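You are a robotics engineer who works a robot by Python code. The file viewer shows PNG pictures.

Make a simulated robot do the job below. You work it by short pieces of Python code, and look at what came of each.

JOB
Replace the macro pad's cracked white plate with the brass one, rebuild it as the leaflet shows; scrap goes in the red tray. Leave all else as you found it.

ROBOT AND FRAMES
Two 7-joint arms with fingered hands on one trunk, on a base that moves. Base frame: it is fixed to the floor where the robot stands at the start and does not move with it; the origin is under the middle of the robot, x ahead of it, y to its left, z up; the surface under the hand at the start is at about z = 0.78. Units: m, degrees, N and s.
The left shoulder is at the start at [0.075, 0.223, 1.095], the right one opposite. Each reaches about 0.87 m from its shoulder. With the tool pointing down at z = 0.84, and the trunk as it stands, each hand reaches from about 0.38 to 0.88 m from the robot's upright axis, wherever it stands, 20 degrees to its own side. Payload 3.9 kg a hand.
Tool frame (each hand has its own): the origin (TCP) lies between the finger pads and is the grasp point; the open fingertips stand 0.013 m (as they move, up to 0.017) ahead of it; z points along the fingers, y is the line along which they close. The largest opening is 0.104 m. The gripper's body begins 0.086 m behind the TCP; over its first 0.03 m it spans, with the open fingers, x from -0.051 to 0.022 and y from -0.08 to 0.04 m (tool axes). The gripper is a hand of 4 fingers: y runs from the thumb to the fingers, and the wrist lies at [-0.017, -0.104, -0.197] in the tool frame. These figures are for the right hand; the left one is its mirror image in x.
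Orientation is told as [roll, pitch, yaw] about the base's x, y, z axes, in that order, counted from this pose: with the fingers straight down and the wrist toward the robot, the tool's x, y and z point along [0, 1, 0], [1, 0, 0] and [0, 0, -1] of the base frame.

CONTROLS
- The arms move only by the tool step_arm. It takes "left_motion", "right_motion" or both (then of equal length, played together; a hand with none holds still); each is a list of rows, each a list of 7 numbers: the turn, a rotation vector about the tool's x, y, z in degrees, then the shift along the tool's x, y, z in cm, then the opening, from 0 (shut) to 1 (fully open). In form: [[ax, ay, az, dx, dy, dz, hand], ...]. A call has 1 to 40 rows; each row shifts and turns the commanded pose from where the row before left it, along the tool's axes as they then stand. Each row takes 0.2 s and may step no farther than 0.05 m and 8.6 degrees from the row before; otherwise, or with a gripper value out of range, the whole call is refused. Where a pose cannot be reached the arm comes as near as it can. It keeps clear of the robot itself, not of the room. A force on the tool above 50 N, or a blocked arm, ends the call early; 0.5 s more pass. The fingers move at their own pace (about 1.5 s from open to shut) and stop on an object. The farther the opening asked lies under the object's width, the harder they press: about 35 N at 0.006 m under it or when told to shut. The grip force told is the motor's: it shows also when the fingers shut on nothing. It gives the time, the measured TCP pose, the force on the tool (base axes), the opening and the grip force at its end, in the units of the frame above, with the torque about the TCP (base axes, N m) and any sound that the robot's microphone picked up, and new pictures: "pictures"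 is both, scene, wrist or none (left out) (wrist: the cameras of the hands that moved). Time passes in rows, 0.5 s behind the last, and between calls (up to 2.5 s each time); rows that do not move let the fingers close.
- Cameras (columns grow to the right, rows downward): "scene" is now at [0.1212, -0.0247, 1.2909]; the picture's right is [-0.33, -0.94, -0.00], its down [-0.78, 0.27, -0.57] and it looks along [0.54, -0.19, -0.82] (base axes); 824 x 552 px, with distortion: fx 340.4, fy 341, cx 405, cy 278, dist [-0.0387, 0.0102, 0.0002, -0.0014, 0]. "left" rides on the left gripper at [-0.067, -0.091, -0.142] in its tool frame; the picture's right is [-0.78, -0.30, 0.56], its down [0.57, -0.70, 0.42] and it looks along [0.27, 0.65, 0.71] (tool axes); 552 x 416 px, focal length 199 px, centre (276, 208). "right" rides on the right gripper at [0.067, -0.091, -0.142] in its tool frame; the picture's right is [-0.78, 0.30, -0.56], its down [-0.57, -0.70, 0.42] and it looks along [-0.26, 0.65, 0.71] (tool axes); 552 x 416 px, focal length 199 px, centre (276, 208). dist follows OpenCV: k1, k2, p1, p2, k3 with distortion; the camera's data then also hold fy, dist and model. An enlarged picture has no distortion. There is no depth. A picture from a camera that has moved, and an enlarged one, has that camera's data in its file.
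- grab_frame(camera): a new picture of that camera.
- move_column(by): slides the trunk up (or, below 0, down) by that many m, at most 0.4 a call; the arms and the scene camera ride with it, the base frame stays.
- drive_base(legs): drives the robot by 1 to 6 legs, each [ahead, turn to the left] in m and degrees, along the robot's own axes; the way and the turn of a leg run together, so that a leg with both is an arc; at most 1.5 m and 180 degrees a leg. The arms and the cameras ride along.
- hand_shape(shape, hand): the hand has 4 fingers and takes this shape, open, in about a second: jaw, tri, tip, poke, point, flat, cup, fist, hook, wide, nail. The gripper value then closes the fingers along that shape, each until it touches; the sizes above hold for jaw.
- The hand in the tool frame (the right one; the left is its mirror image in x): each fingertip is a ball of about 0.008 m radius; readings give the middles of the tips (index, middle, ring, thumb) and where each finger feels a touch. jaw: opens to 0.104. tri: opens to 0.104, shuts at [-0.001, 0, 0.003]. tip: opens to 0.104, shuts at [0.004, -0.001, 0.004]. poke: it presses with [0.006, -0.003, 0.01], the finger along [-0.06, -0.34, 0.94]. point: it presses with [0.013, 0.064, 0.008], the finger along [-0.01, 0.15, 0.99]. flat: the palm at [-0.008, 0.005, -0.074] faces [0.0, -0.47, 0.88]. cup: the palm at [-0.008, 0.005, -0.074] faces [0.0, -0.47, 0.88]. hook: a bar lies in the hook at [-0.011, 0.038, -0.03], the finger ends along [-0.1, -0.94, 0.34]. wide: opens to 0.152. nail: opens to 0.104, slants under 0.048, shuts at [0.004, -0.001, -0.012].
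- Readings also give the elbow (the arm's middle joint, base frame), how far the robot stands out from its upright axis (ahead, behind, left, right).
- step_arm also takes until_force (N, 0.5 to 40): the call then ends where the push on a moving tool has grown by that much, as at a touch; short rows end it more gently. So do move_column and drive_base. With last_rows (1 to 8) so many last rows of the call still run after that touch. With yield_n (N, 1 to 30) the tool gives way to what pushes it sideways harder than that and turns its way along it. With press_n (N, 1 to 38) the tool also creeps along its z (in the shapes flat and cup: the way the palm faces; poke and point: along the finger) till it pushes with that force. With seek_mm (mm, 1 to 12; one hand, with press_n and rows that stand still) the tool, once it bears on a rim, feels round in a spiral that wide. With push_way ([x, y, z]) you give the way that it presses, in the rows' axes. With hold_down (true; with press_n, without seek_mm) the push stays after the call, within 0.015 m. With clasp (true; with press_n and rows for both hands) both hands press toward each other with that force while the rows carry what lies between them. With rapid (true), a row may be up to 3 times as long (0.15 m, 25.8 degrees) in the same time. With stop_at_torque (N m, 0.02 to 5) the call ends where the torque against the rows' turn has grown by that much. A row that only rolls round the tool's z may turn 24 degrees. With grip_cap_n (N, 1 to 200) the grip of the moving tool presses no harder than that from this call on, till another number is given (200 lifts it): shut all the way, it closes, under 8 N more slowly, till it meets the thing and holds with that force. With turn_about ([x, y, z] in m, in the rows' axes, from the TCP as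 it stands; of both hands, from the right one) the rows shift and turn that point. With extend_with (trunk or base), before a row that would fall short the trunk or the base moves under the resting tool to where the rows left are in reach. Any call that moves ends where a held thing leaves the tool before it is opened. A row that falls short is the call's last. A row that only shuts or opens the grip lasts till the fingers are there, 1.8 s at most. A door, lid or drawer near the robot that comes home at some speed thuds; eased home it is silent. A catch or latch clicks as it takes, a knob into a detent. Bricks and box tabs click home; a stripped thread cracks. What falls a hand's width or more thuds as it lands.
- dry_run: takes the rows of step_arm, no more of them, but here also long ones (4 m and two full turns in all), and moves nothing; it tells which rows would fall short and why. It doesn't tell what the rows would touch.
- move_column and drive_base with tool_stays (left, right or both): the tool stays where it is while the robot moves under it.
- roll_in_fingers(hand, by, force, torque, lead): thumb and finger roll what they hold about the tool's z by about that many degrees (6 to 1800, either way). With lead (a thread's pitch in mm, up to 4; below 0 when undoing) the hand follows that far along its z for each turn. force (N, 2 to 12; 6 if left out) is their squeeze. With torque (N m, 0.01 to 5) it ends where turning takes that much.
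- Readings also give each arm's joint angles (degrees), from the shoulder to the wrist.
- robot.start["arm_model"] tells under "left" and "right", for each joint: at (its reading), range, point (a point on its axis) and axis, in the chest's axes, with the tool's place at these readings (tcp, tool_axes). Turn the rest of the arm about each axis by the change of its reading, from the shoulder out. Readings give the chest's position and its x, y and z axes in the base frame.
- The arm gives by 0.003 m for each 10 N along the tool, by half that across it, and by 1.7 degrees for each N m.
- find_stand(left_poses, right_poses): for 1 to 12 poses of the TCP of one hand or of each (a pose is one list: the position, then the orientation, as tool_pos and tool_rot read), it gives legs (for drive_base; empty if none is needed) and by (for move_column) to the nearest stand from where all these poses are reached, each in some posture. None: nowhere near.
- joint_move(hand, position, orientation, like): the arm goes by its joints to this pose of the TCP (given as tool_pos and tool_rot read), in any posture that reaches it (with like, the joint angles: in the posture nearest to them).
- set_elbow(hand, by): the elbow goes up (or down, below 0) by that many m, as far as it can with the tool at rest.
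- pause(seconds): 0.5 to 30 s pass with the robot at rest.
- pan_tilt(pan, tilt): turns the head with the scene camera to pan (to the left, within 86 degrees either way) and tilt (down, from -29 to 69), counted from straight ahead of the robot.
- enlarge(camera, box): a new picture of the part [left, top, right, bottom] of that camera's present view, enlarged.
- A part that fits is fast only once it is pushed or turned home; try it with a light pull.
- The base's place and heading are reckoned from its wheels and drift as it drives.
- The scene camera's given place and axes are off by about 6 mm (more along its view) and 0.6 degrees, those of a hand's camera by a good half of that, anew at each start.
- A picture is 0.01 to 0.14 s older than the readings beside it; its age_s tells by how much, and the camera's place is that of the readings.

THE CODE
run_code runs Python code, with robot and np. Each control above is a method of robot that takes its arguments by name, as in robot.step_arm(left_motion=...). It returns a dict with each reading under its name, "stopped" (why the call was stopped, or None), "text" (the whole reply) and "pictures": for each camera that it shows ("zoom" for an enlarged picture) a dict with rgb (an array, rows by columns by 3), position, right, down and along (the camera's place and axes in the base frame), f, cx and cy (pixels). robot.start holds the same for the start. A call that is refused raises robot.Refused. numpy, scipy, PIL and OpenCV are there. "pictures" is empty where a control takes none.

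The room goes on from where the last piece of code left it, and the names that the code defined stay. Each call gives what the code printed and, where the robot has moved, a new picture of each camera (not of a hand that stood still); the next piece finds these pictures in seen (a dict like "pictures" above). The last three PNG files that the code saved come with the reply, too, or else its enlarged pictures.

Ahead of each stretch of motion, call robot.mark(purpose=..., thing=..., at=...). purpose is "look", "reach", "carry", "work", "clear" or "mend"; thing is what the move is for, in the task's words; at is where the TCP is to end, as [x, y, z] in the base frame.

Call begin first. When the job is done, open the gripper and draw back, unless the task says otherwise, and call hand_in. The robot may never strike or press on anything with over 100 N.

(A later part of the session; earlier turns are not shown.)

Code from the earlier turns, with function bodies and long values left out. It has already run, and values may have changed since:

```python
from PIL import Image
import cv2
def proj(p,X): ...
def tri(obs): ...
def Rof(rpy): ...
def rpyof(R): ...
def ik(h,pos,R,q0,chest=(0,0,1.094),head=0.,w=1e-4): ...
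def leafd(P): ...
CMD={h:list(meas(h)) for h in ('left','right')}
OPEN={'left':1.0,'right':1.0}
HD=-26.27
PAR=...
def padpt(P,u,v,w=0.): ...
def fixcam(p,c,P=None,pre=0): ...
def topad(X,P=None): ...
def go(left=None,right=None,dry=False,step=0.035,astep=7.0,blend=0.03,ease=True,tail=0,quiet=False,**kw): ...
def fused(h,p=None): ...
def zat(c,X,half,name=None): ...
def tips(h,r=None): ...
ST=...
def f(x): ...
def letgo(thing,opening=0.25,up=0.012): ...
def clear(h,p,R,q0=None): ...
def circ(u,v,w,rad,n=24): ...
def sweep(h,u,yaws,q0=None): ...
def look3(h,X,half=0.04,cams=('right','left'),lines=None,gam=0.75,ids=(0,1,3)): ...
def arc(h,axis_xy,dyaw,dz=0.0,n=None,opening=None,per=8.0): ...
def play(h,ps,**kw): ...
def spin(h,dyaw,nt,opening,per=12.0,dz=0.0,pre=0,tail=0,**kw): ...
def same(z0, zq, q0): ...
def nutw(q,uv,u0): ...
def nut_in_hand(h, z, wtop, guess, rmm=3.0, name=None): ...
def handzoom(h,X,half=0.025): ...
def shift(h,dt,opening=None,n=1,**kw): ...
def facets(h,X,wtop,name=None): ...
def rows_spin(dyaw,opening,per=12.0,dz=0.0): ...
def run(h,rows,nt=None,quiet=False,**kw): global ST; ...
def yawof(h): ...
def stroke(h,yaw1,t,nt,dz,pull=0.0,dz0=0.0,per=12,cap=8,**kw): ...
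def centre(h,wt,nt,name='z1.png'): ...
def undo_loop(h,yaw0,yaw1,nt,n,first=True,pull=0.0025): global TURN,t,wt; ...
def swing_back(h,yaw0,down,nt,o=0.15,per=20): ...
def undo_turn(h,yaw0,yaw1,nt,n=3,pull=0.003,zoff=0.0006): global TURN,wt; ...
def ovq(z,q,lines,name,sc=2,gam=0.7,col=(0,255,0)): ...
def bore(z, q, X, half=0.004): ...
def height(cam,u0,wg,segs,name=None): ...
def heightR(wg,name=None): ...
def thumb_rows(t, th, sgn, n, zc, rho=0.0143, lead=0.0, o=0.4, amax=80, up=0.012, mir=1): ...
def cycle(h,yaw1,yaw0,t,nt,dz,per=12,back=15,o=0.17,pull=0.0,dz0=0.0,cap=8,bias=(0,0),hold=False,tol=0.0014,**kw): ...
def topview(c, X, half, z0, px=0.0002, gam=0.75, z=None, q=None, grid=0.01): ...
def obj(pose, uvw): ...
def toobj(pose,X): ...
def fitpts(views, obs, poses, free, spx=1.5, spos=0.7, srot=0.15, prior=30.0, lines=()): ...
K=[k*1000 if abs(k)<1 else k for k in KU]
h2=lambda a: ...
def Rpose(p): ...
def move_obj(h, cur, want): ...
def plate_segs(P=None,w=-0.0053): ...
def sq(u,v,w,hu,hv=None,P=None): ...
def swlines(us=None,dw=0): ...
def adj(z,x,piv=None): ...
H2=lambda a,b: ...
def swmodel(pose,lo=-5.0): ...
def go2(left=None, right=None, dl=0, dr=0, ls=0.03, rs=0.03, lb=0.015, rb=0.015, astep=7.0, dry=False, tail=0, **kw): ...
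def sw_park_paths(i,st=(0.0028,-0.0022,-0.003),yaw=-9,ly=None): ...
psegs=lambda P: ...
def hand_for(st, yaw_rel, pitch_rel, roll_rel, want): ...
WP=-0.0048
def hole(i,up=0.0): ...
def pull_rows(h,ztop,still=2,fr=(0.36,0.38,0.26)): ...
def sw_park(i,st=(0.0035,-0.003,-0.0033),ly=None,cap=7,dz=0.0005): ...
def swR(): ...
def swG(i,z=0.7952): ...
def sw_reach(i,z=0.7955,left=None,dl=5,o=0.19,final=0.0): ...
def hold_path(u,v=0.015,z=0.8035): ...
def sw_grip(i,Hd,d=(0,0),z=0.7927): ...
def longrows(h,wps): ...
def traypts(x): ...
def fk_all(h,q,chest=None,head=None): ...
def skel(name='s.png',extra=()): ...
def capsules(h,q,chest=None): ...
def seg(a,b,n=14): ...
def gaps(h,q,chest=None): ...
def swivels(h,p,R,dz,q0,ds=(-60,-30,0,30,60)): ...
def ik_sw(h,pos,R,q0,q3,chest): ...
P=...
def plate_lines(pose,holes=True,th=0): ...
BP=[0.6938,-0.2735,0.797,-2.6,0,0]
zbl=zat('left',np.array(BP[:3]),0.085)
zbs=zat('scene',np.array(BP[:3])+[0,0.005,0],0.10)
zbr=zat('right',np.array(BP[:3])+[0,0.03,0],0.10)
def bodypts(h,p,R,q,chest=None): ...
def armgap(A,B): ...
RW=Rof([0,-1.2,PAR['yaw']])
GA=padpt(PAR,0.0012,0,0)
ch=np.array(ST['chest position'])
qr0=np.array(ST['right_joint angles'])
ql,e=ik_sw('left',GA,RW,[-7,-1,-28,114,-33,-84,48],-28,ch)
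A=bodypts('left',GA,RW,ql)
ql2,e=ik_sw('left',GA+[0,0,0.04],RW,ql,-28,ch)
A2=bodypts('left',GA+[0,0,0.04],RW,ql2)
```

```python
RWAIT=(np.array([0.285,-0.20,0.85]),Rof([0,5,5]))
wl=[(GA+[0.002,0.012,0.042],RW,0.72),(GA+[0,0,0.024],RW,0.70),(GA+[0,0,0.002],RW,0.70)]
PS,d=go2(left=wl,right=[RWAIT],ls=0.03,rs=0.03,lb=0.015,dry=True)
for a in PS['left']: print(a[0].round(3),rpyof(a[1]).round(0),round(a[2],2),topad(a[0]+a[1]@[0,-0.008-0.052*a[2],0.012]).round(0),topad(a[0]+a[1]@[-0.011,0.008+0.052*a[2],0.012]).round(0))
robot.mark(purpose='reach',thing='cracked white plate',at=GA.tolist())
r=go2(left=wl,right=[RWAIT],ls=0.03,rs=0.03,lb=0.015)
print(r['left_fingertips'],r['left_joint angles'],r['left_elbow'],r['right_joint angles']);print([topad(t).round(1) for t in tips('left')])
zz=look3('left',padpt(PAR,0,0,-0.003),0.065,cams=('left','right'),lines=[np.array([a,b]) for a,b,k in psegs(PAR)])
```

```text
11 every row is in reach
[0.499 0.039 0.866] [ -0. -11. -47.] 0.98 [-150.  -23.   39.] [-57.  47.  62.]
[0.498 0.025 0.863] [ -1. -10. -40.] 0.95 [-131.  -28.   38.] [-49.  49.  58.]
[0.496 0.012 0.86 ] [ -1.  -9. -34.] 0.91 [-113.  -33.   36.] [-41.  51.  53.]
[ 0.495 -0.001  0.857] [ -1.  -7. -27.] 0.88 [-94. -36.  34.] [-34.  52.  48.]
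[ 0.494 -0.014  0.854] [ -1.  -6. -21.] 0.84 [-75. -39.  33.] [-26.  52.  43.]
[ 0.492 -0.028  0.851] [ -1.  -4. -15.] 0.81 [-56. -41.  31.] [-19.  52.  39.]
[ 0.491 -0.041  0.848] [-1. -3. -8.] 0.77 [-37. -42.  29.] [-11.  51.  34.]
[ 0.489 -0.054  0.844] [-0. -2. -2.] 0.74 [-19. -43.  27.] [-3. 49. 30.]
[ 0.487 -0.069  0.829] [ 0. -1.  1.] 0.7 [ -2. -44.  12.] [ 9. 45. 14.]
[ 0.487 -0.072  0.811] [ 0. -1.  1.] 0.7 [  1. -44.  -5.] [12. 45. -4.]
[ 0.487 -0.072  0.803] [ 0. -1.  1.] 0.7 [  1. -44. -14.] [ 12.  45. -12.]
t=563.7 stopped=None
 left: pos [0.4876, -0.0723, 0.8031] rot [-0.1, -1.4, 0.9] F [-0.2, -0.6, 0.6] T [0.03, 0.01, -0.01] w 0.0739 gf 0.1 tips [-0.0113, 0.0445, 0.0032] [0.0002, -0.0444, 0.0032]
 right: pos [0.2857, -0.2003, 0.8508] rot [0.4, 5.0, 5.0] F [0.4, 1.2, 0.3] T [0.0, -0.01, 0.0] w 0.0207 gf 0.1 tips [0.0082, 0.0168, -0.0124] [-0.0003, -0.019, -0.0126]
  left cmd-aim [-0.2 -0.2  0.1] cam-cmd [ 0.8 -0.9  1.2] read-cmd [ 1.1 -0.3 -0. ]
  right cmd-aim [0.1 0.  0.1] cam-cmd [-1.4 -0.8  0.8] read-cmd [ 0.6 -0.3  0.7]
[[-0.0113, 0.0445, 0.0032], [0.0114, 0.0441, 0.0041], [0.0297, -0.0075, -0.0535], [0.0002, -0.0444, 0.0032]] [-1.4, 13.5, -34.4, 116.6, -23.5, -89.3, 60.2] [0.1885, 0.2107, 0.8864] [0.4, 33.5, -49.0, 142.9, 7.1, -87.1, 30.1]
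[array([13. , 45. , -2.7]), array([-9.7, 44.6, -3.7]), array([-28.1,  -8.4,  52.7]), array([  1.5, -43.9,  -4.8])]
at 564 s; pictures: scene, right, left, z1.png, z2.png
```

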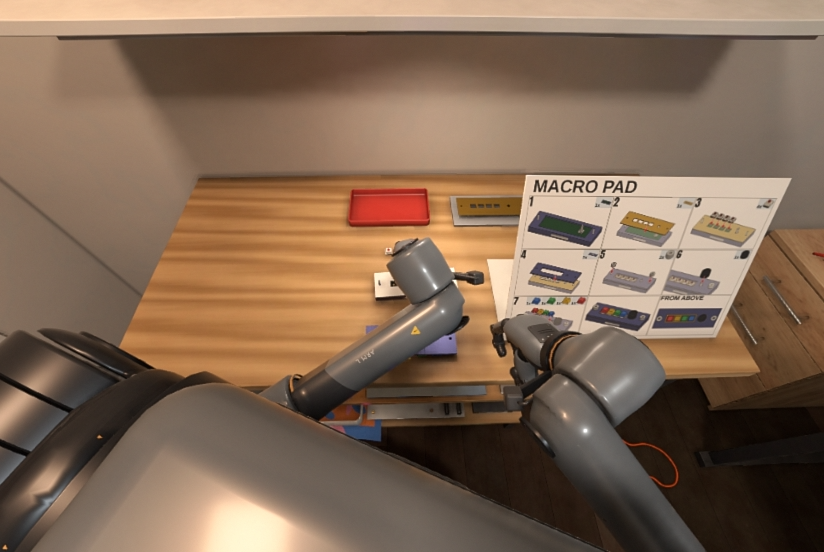

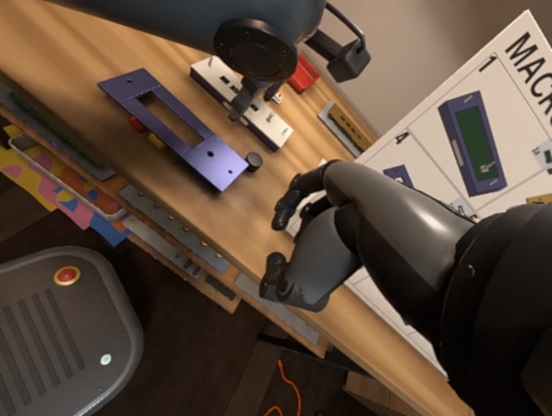

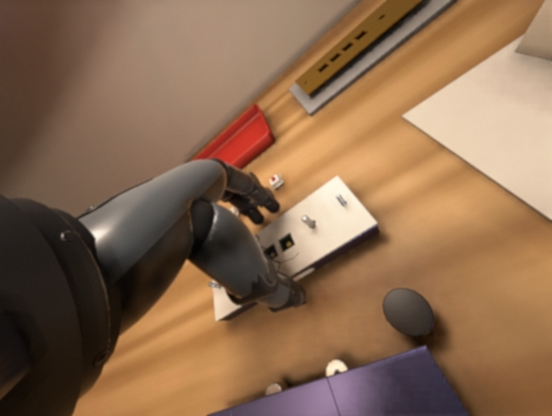

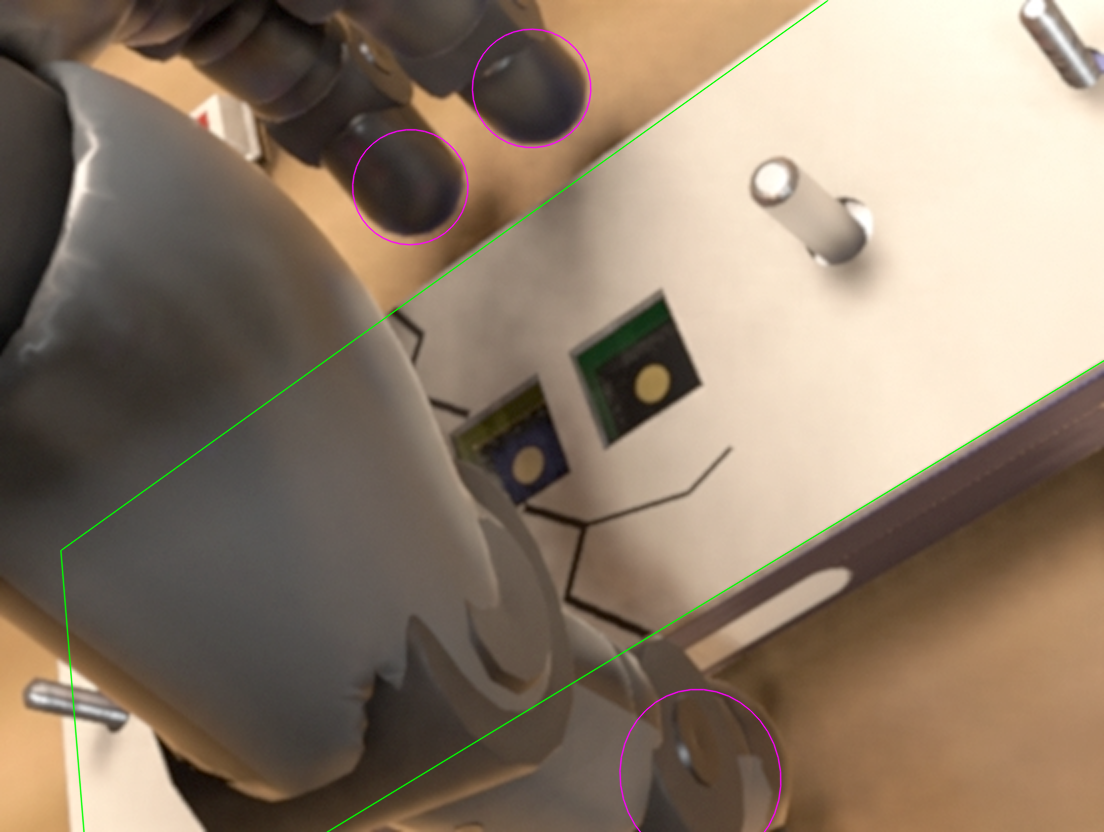

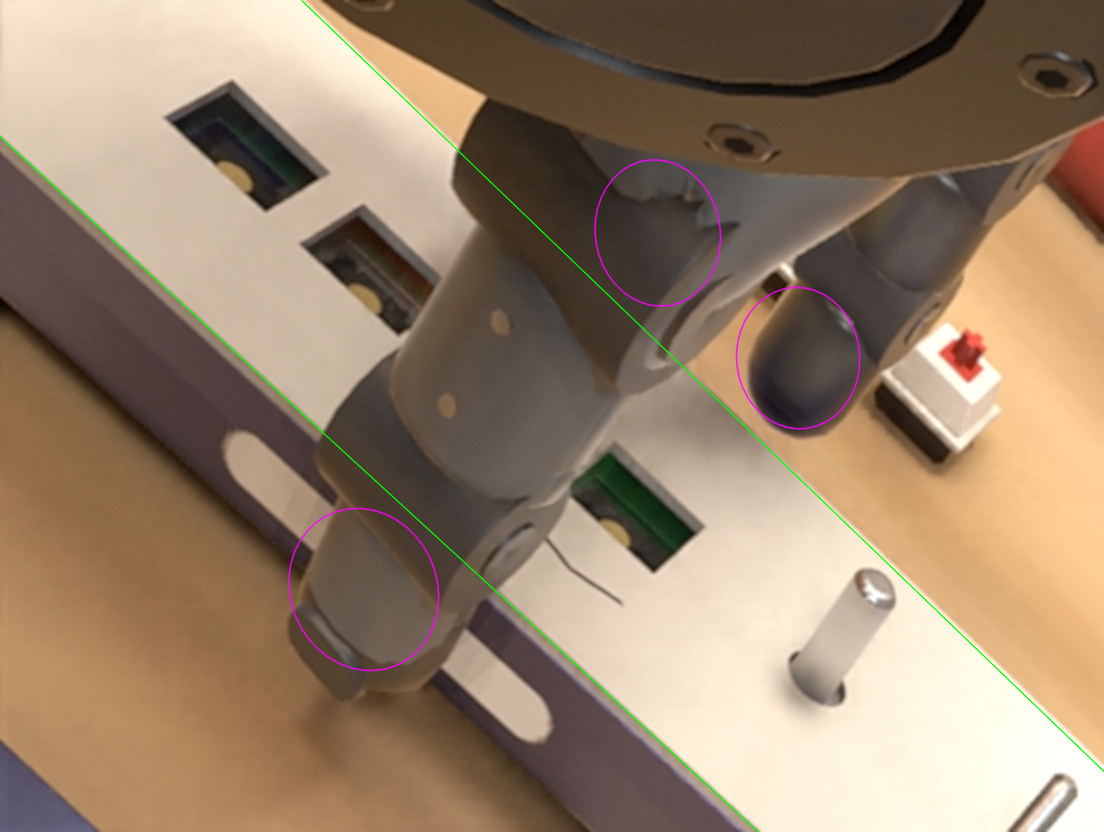

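```python
p0=CMD['left'][0].copy();RW=Rof([0,-0.8,PAR['yaw']])
robot.mark(purpose='carry',thing='cracked white plate',at=[0.712,-0.028,0.803])
r=go(left=[(p0+[-0.0007,0,-0.0024],RW,0.66)],step=0.004,ease=False)
r=run('left',[[0,0,0,0,0,0,0.0]]*3,grip_cap_n=5)
print(r['left_fingertips']);print([topad(t).round(1) for t in tips('left')])
zz=look3('left',padpt(PAR,0,0,-0.003),0.065,cams=('left','right'),lines=[np.array([a,b]) for a,b,k in psegs(PAR)])
```

```text
t=564.3 stopped=None
 left: pos [0.4849, -0.0716, 0.8002] rot [0.0, -0.9, 0.9] F [-0.5, -0.7, 0.1] T [0.0, -0.01, 0.0] w 0.067 gf 0.1 tips [-0.0111, 0.0419, 0.0035] [-0.0002, -0.0407, 0.0028]
  left cmd-aim [-0.2  0.2 -0.3] cam-cmd [ 1.1 -1.1 -0.9] read-cmd [-0.6  0.2 -0.2] rot cam-cmd [-0.06 -0.08  0.03]
t=565.8 stopped=None
 left: pos [0.4854, -0.0717, 0.8002] rot [0.0, -0.9, 0.9] F [1.7, -0.6, 0.8] T [0.01, -0.03, 0.02] w 0.0537 gf 5.1 tips [-0.0103, 0.0336, 0.0037] [0.0003, -0.0362, 0.0035]
 extra {'left_mean force': [0.88, -0.24, 0.17], 'left_touch': [[-0.0109, 0.0284, 0.0039], [0.0107, 0.0286, 0.0032], None, [-0.0002, -0.0287, 0.0021]], 'right_mean force': [0.16, -0.1, 0.07]}
[[-0.0103, 0.0336, 0.0037], [0.0112, 0.0351, 0.0038], [0.0301, -0.0069, -0.0587], [0.0003, -0.0362, 0.0035]]
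[array([11.7, 32.9, -6.8]), array([-9.8, 34.4, -6.9]), array([-28.7,  -8.5,  54.9]), array([  1.2, -36.9,  -7.7])]
at 566 s; pictures: scene, left, z1.png, z2.png
```

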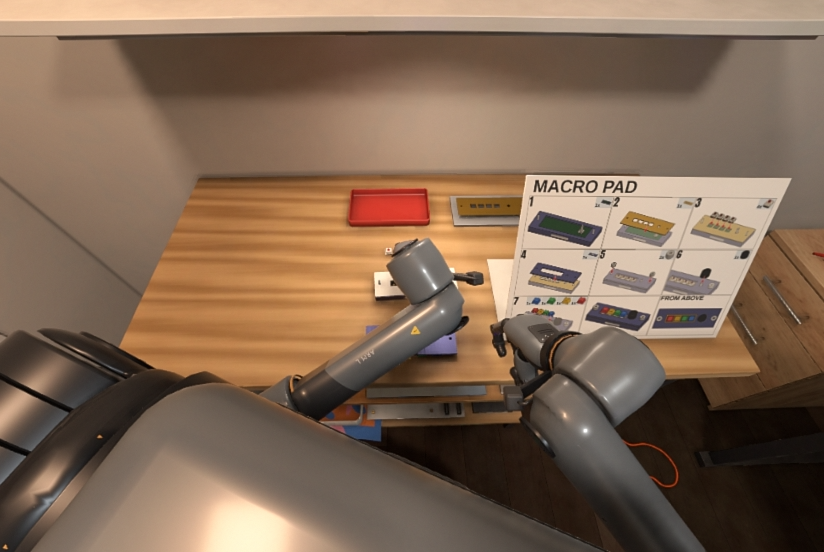

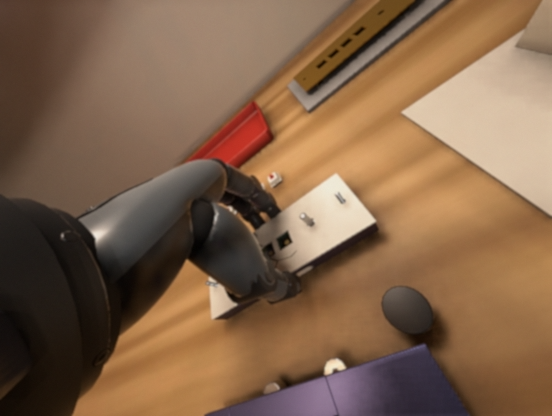

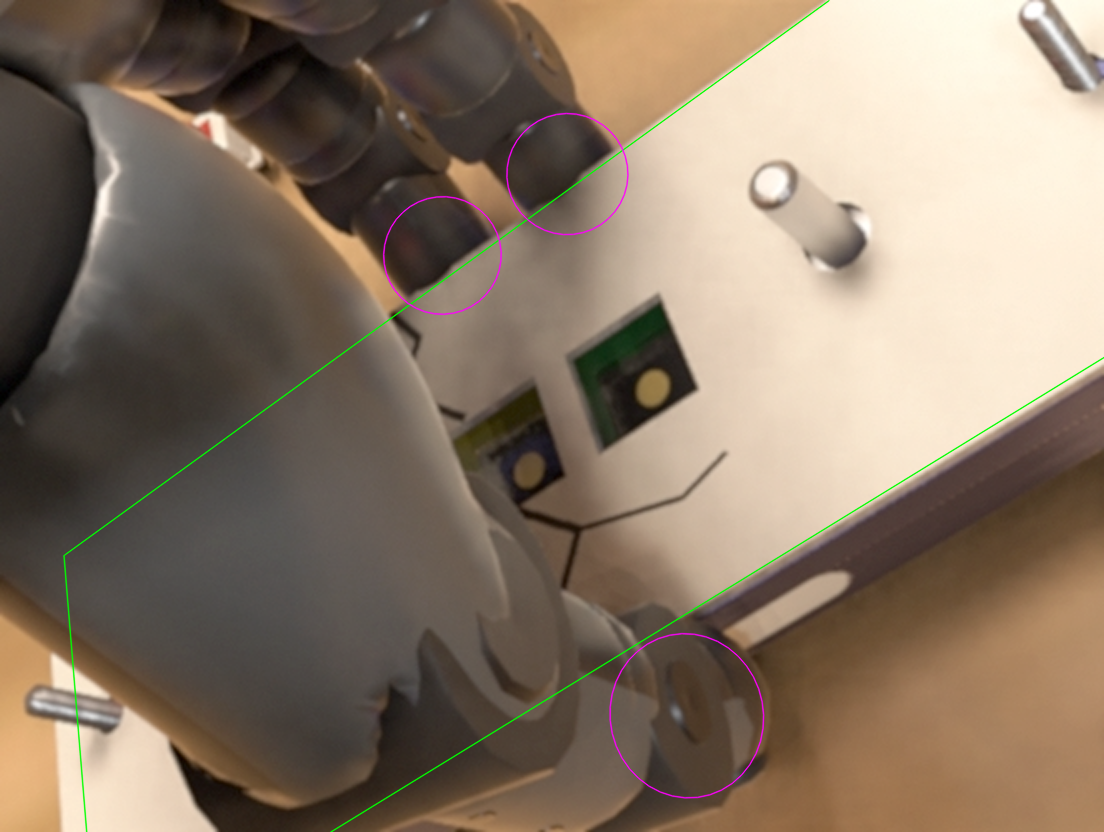

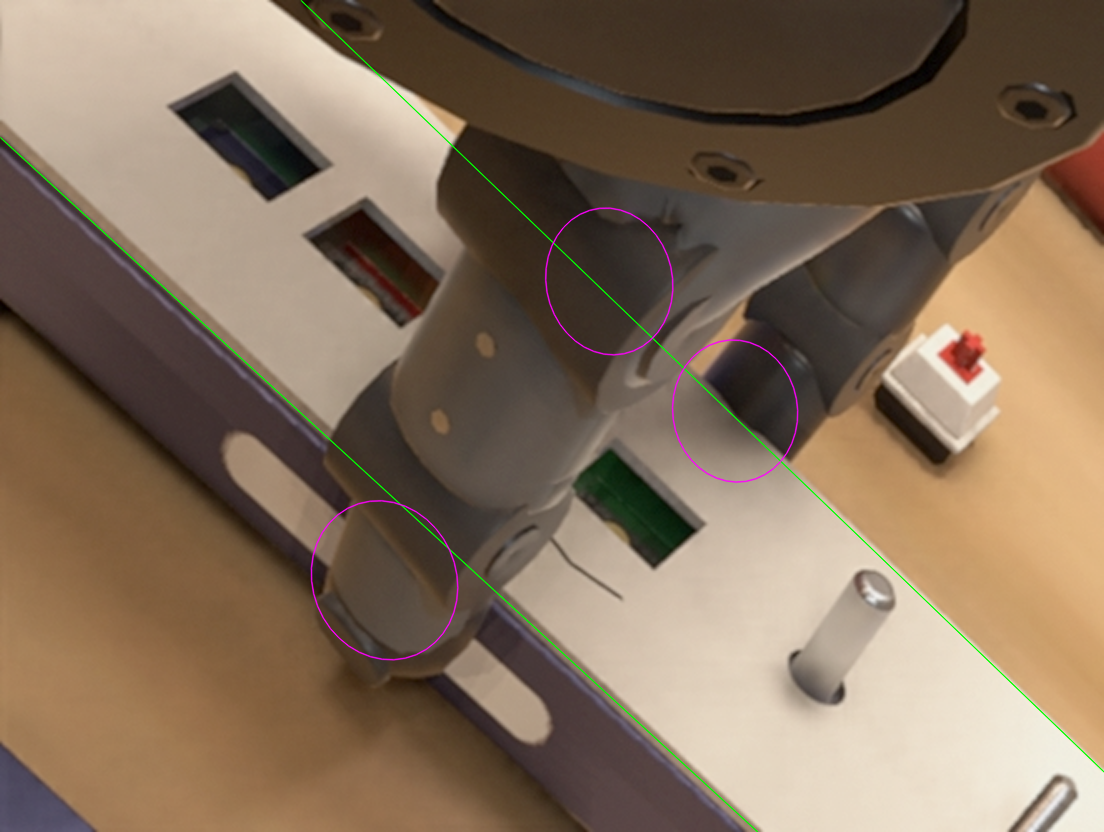

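```python
p0=CMD['left'][0].copy()
r=go(left=[(p0+[0.0004,-0.0001,0.007],None)],step=0.0025,tail=2)
print(r['left_fingertips']);print([topad(t).round(1) for t in tips('left')])
def views(X,lines=(),hl=0.10,hr=0.11,hs=0.11,cams=('left','right','scene')):
    out=[]
    for i,c in enumerate(cams):
        z=zat(c,X,dict(left=hl,right=hr,scene=hs)[c]);out.append(z);ovq(z,fixcam(z,c),lines,f'z{i+1}.png',sc=1 if c=='scene' else 2)
    return out
zz=views(padpt(PAR,0,0,0.0),plate_lines([*padpt(PAR,0,0,WP+0.008),PAR['yaw'],0,0],False),cams=('left','right'))
```

```text
t=567.3 stopped=None
 left: pos [0.4869, -0.0714, 0.8082] rot [0.0, -1.0, 0.9] F [-0.3, 0.1, 0.7] T [-0.01, -0.05, -0.01] w 0.0493 gf 5.0 tips [-0.0097, 0.0324, 0.0045] [0.0001, -0.0342, 0.0031]
 extra {'left_mean force': [-0.77, 0.4, 0.79], 'left_touch': [[-0.0097, 0.0286, -0.0016], [0.0114, 0.0282, 0.0088], None, [0.0, -0.0285, -0.0002]], 'right_mean force': [0.17, -0.06, -0.17]}
  left cmd-aim [-0.  -0.1 -0. ] cam-cmd [ 1.7 -2.  -0.8] read-cmd [0.6 0.8 0.6] rot cam-cmd [-0.06 -0.21 -0.09]
[[-0.0097, 0.0324, 0.0045], [0.0115, 0.0305, 0.0029], [0.0301, -0.0056, -0.0623], [0.0001, -0.0342, 0.0031]]
[array([11.4, 32.7, -0.2]), array([-9.8, 30.7,  1.4]), array([-28.5,  -6.4,  66. ]), array([  1.5, -34. ,   0.1])]
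at 567 s; pictures: scene, left, z1.png, z2.png
```

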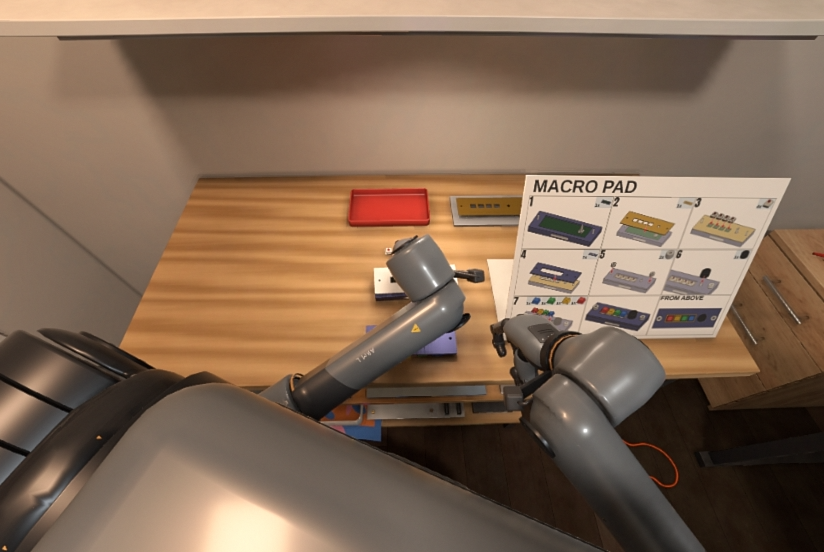

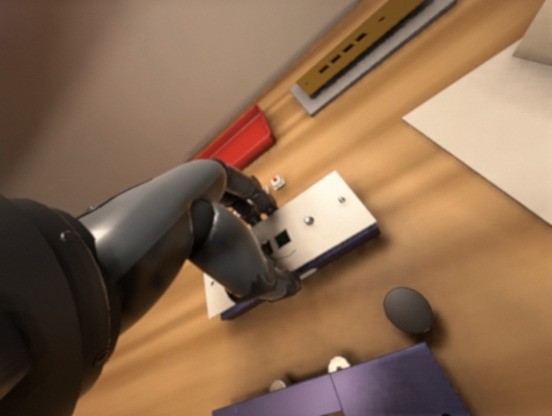

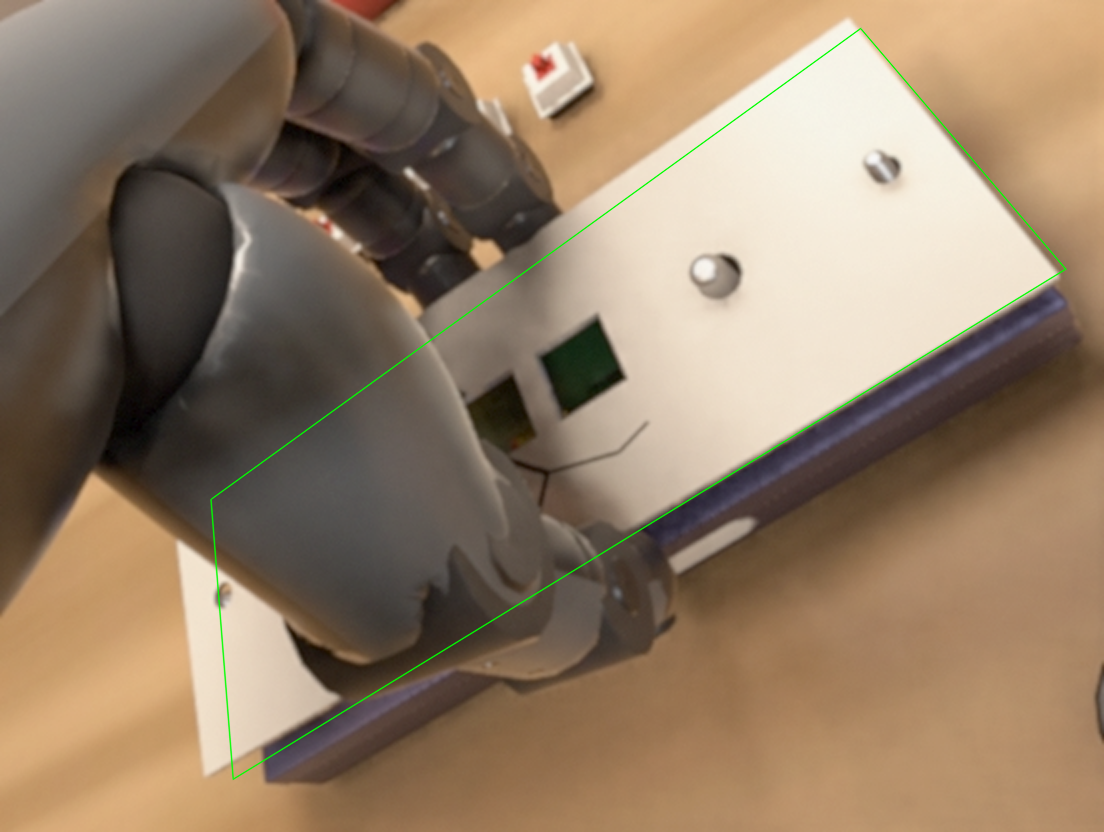

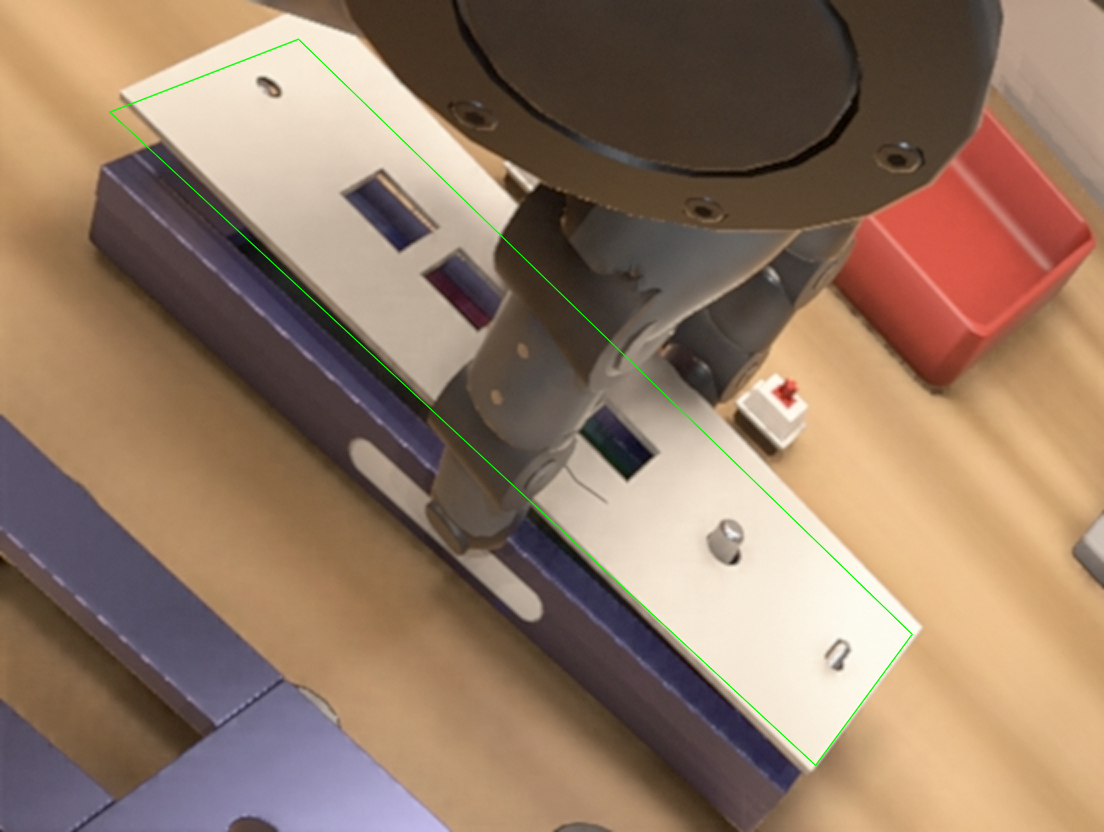

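```python
p0=CMD['left'][0].copy()
OPEN['left']=0.482
r=go(left=[(p0+[-0.0007,0.0001,0.012],None,0.482)],step=0.003,tail=1,grip_cap_n=4)
print(r['left_fingertips']);print([topad(t).round(1) for t in tips('left')])
zz=views(padpt(PAR,0,0,0.012),plate_lines([*padpt(PAR,0,0,WP+0.023),PAR['yaw'],0,0],False),cams=('left','right'))
```

```text
t=568.8 stopped=None
 left: pos [0.4855, -0.0709, 0.8206] rot [0.0, -0.9, 0.9] F [0.3, -0.3, 0.1] T [-0.01, -0.01, -0.03] w 0.0501 gf 0.0 tips [-0.0107, 0.033, 0.0035] [0.0001, -0.0342, 0.0031]
  left cmd-aim [-0.1  0.4 -0.6] cam-cmd [ 0.1 -0.4  1.8] read-cmd [-0.   0.8  1.6] rot cam-cmd [-0.11 -0.06  0.03]
[[-0.0107, 0.033, 0.0035], [0.0108, 0.0326, 0.0032], [0.03, -0.007, -0.0574], [0.0001, -0.0342, 0.0031]]
[array([11.5, 31.9, 13.1]), array([-10. ,  31.5,  13.4]), array([-29.2,  -9. ,  73.4]), array([  0.8, -35.3,  12.5])]
at 569 s; pictures: scene, left, z1.png, z2.png
```

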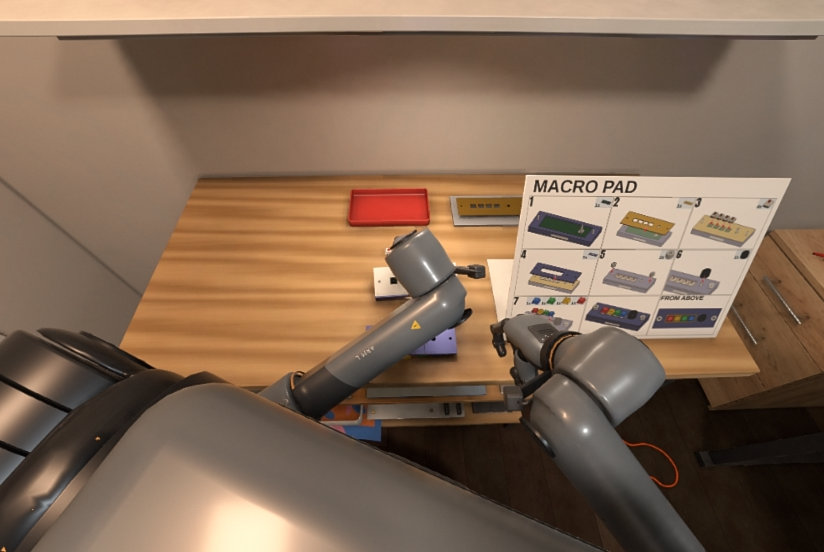

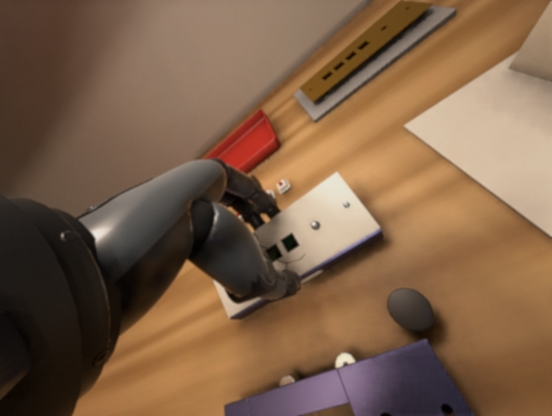

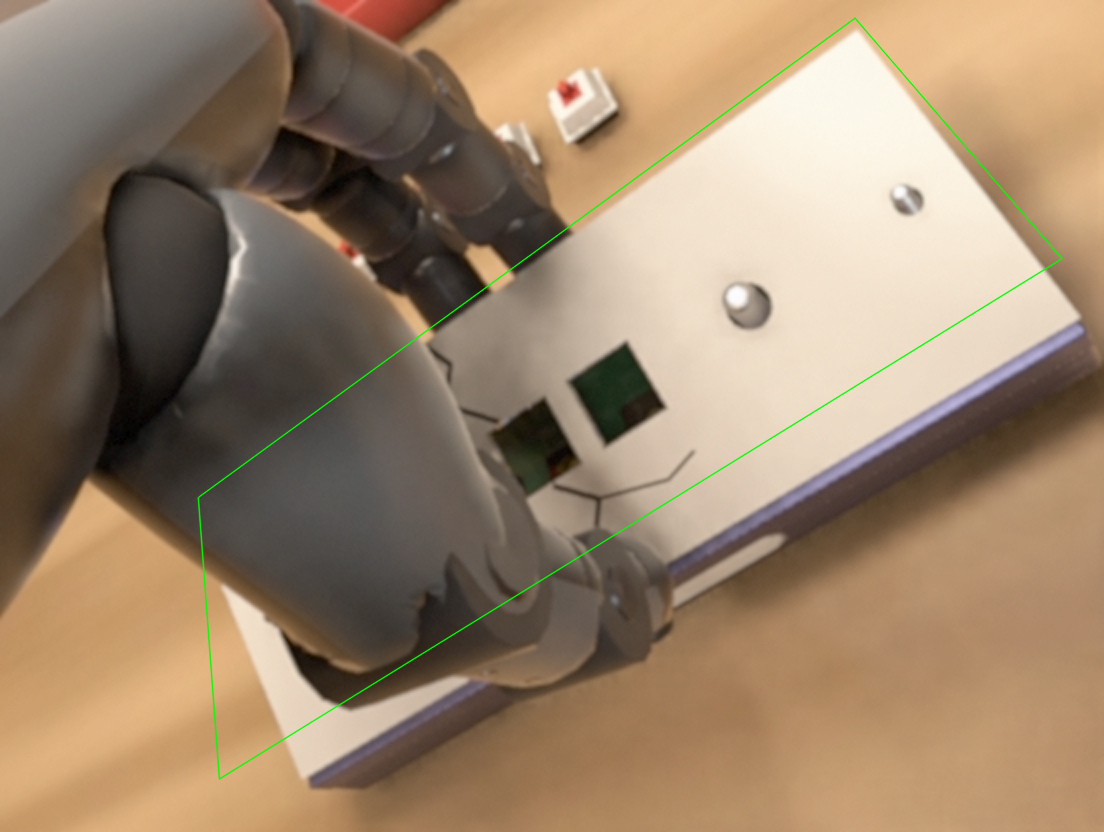

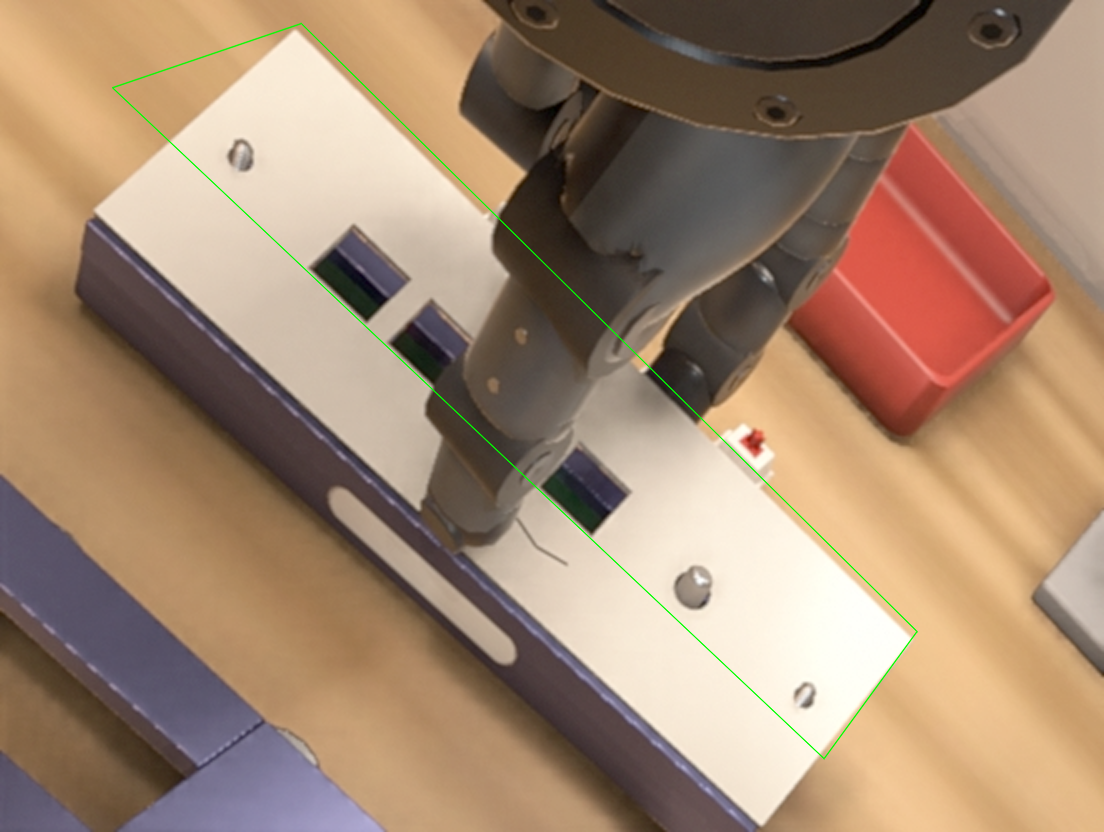

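```python
t=tips('left')
za=zat('left',t[3]+[0,0,0.008],0.03);zb=zat('right',t[3]+[0,0,0.008],0.032)
zc=zat('left',t[0]+[0.005,0,0.008],0.03);zd=zat('right',t[0]+[0.005,0,0.008],0.034)
def two(a,b,name):
    ims=[]
    for z in (a,b):
        im=cv2.resize(((z['rgb']/255.)**0.6*255).astype(np.uint8),None,fx=1.5,fy=1.5,interpolation=cv2.INTER_CUBIC).copy();q=fixcam(z,z['cam'])
        for k in (0,1,3):
            uv=proj(q,np.array([t[k],t[k]+[0,0,0.02]]))*1.5;cv2.line(im,tuple(np.round(uv[0]).astype(int).tolist()),tuple(np.round(uv[1]).astype(int).tolist()),(0,255,0),1);cv2.circle(im,tuple(np.round(uv[0]).astype(int).tolist()),3,(0,255,0),-1)
        ims.append(im)
    Image.fromarray(np.hstack(ims)).save(name)
two(za,zb,'z1.png');two(zc,zd,'z2.png')
```

```text
at 569 s; pictures: z1.png, z2.png
```

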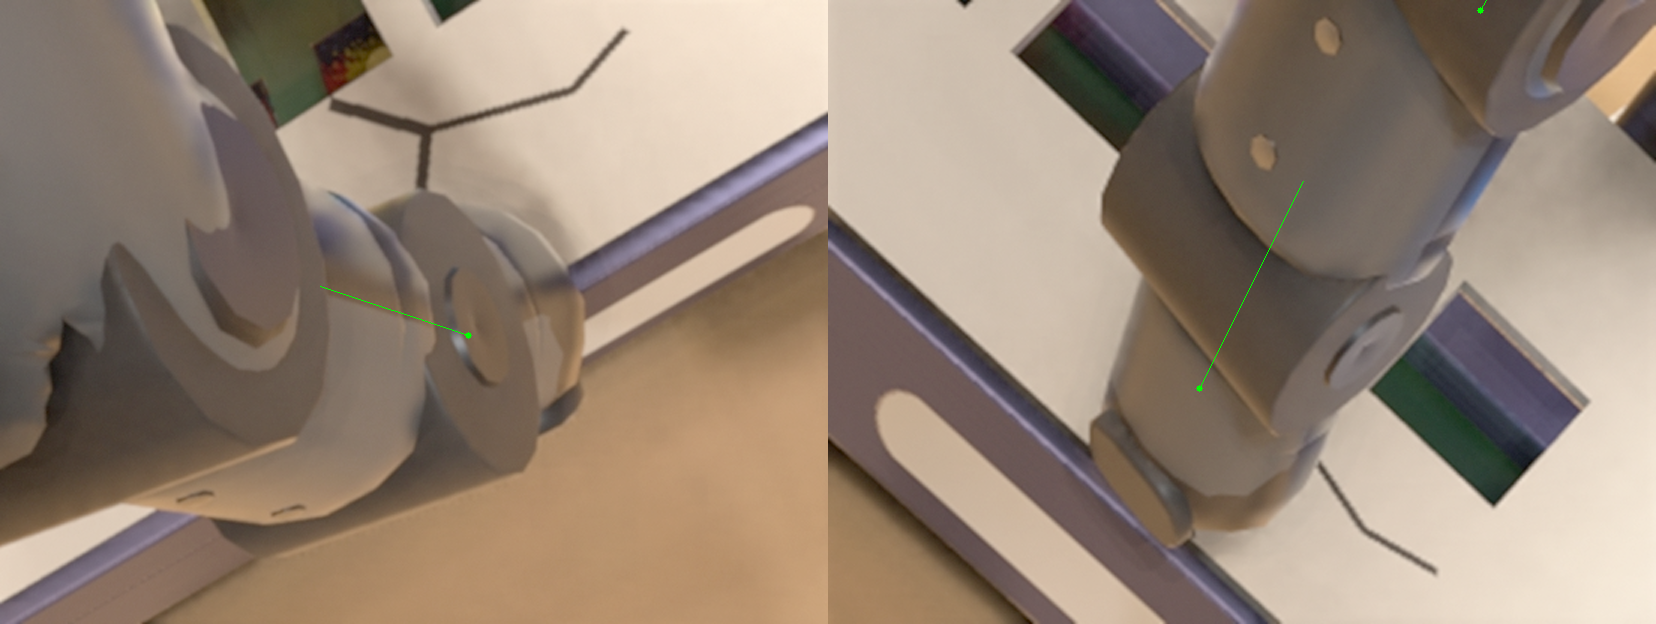

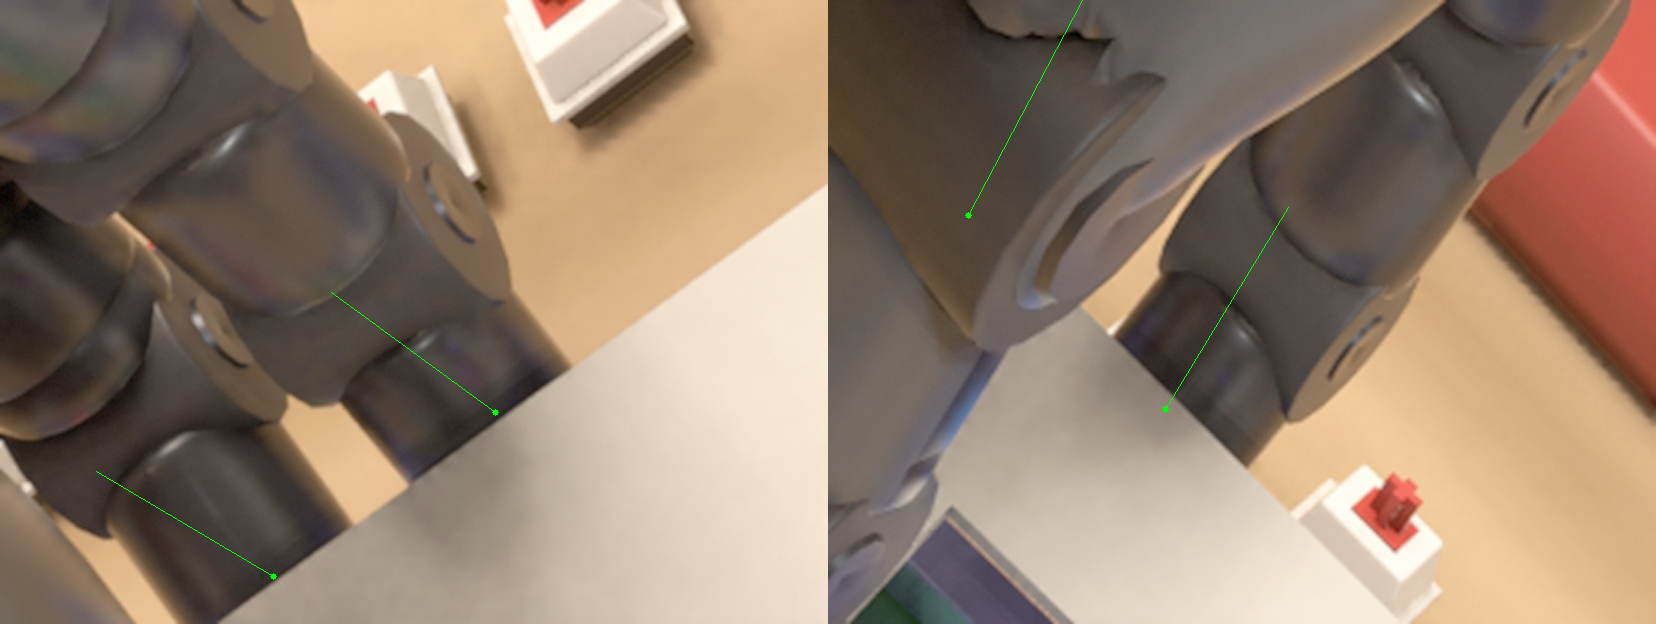

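```python
pl,Rl=fused('left')
def T2(a,pa,b,pb):
    X=tri([(fixcam(a,a['cam']),pa[0]/1.5,pa[1]/1.5),(fixcam(b,b['cam']),pb[0]/1.5,pb[1]/1.5)])
    X=X[0] if isinstance(X,tuple) else X
    return (Rl.T@(np.array(X)-pl)*1000).round(1)
print('thumb IP',T2(za,(478,325),zb,(540,350)),'thumb MCP',T2(za,(250,220),zc if False else zb,(745,25)))
print('thumb nail corner',T2(za,(580,400),zb,(360,535)))
print('index DIP',T2(zc,(452,203),zd,(530,348)),'PIP',T2(zc,(255,0),zd,(732,90)))
print(ST['left_fingertips'])
```

```text
thumb IP [-10.8 -41.9 -16.2] thumb MCP [-13.1 -42.1 -46. ]
thumb nail corner [ -5.1 -40.7   8.7]
index DIP [-19.5  39.9  -9.1] PIP [-22.6  37.2 -37. ]
[[-0.0107, 0.033, 0.0035], [0.0108, 0.0326, 0.0032], [0.03, -0.007, -0.0574], [0.0001, -0.0342, 0.0031]]
at 569 s; pictures: none, as the robot has not moved
```

```python
p0=CMD['left'][0].copy()
robot.mark(purpose='mend',thing='cracked white plate',at=[0.49,-0.05,0.85])
r=go(left=[(p0+[-0.001,0,-0.006],None,0.52),(p0+[-0.0005,0,-0.007],None,0.63)],step=0.004,blend=0.001)
zz=views(padpt(PAR,0,0,0.0),plate_lines([*padpt(PAR,0,0,WP),PAR['yaw'],0,0],False),cams=('left','right'))
```

```text
t=570.1 stopped=None
 left: pos [0.4844, -0.0713, 0.8124] rot [0.0, -0.9, 0.9] F [0.1, 0.0, -0.3] T [0.02, -0.05, 0.01] w 0.0644 gf 0.0 tips [-0.0104, 0.0395, 0.0041] [-0.0002, -0.0411, 0.0036]
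  left cmd-aim [-0.1 -0.1  0.8] cam-cmd [-0.3  0.3 -1.7] read-cmd [-0.5  0.5 -0.3] rot cam-cmd [ 0.01 -0.08  0.02]
at 570 s; pictures: scene, left, z1.png, z2.png
```

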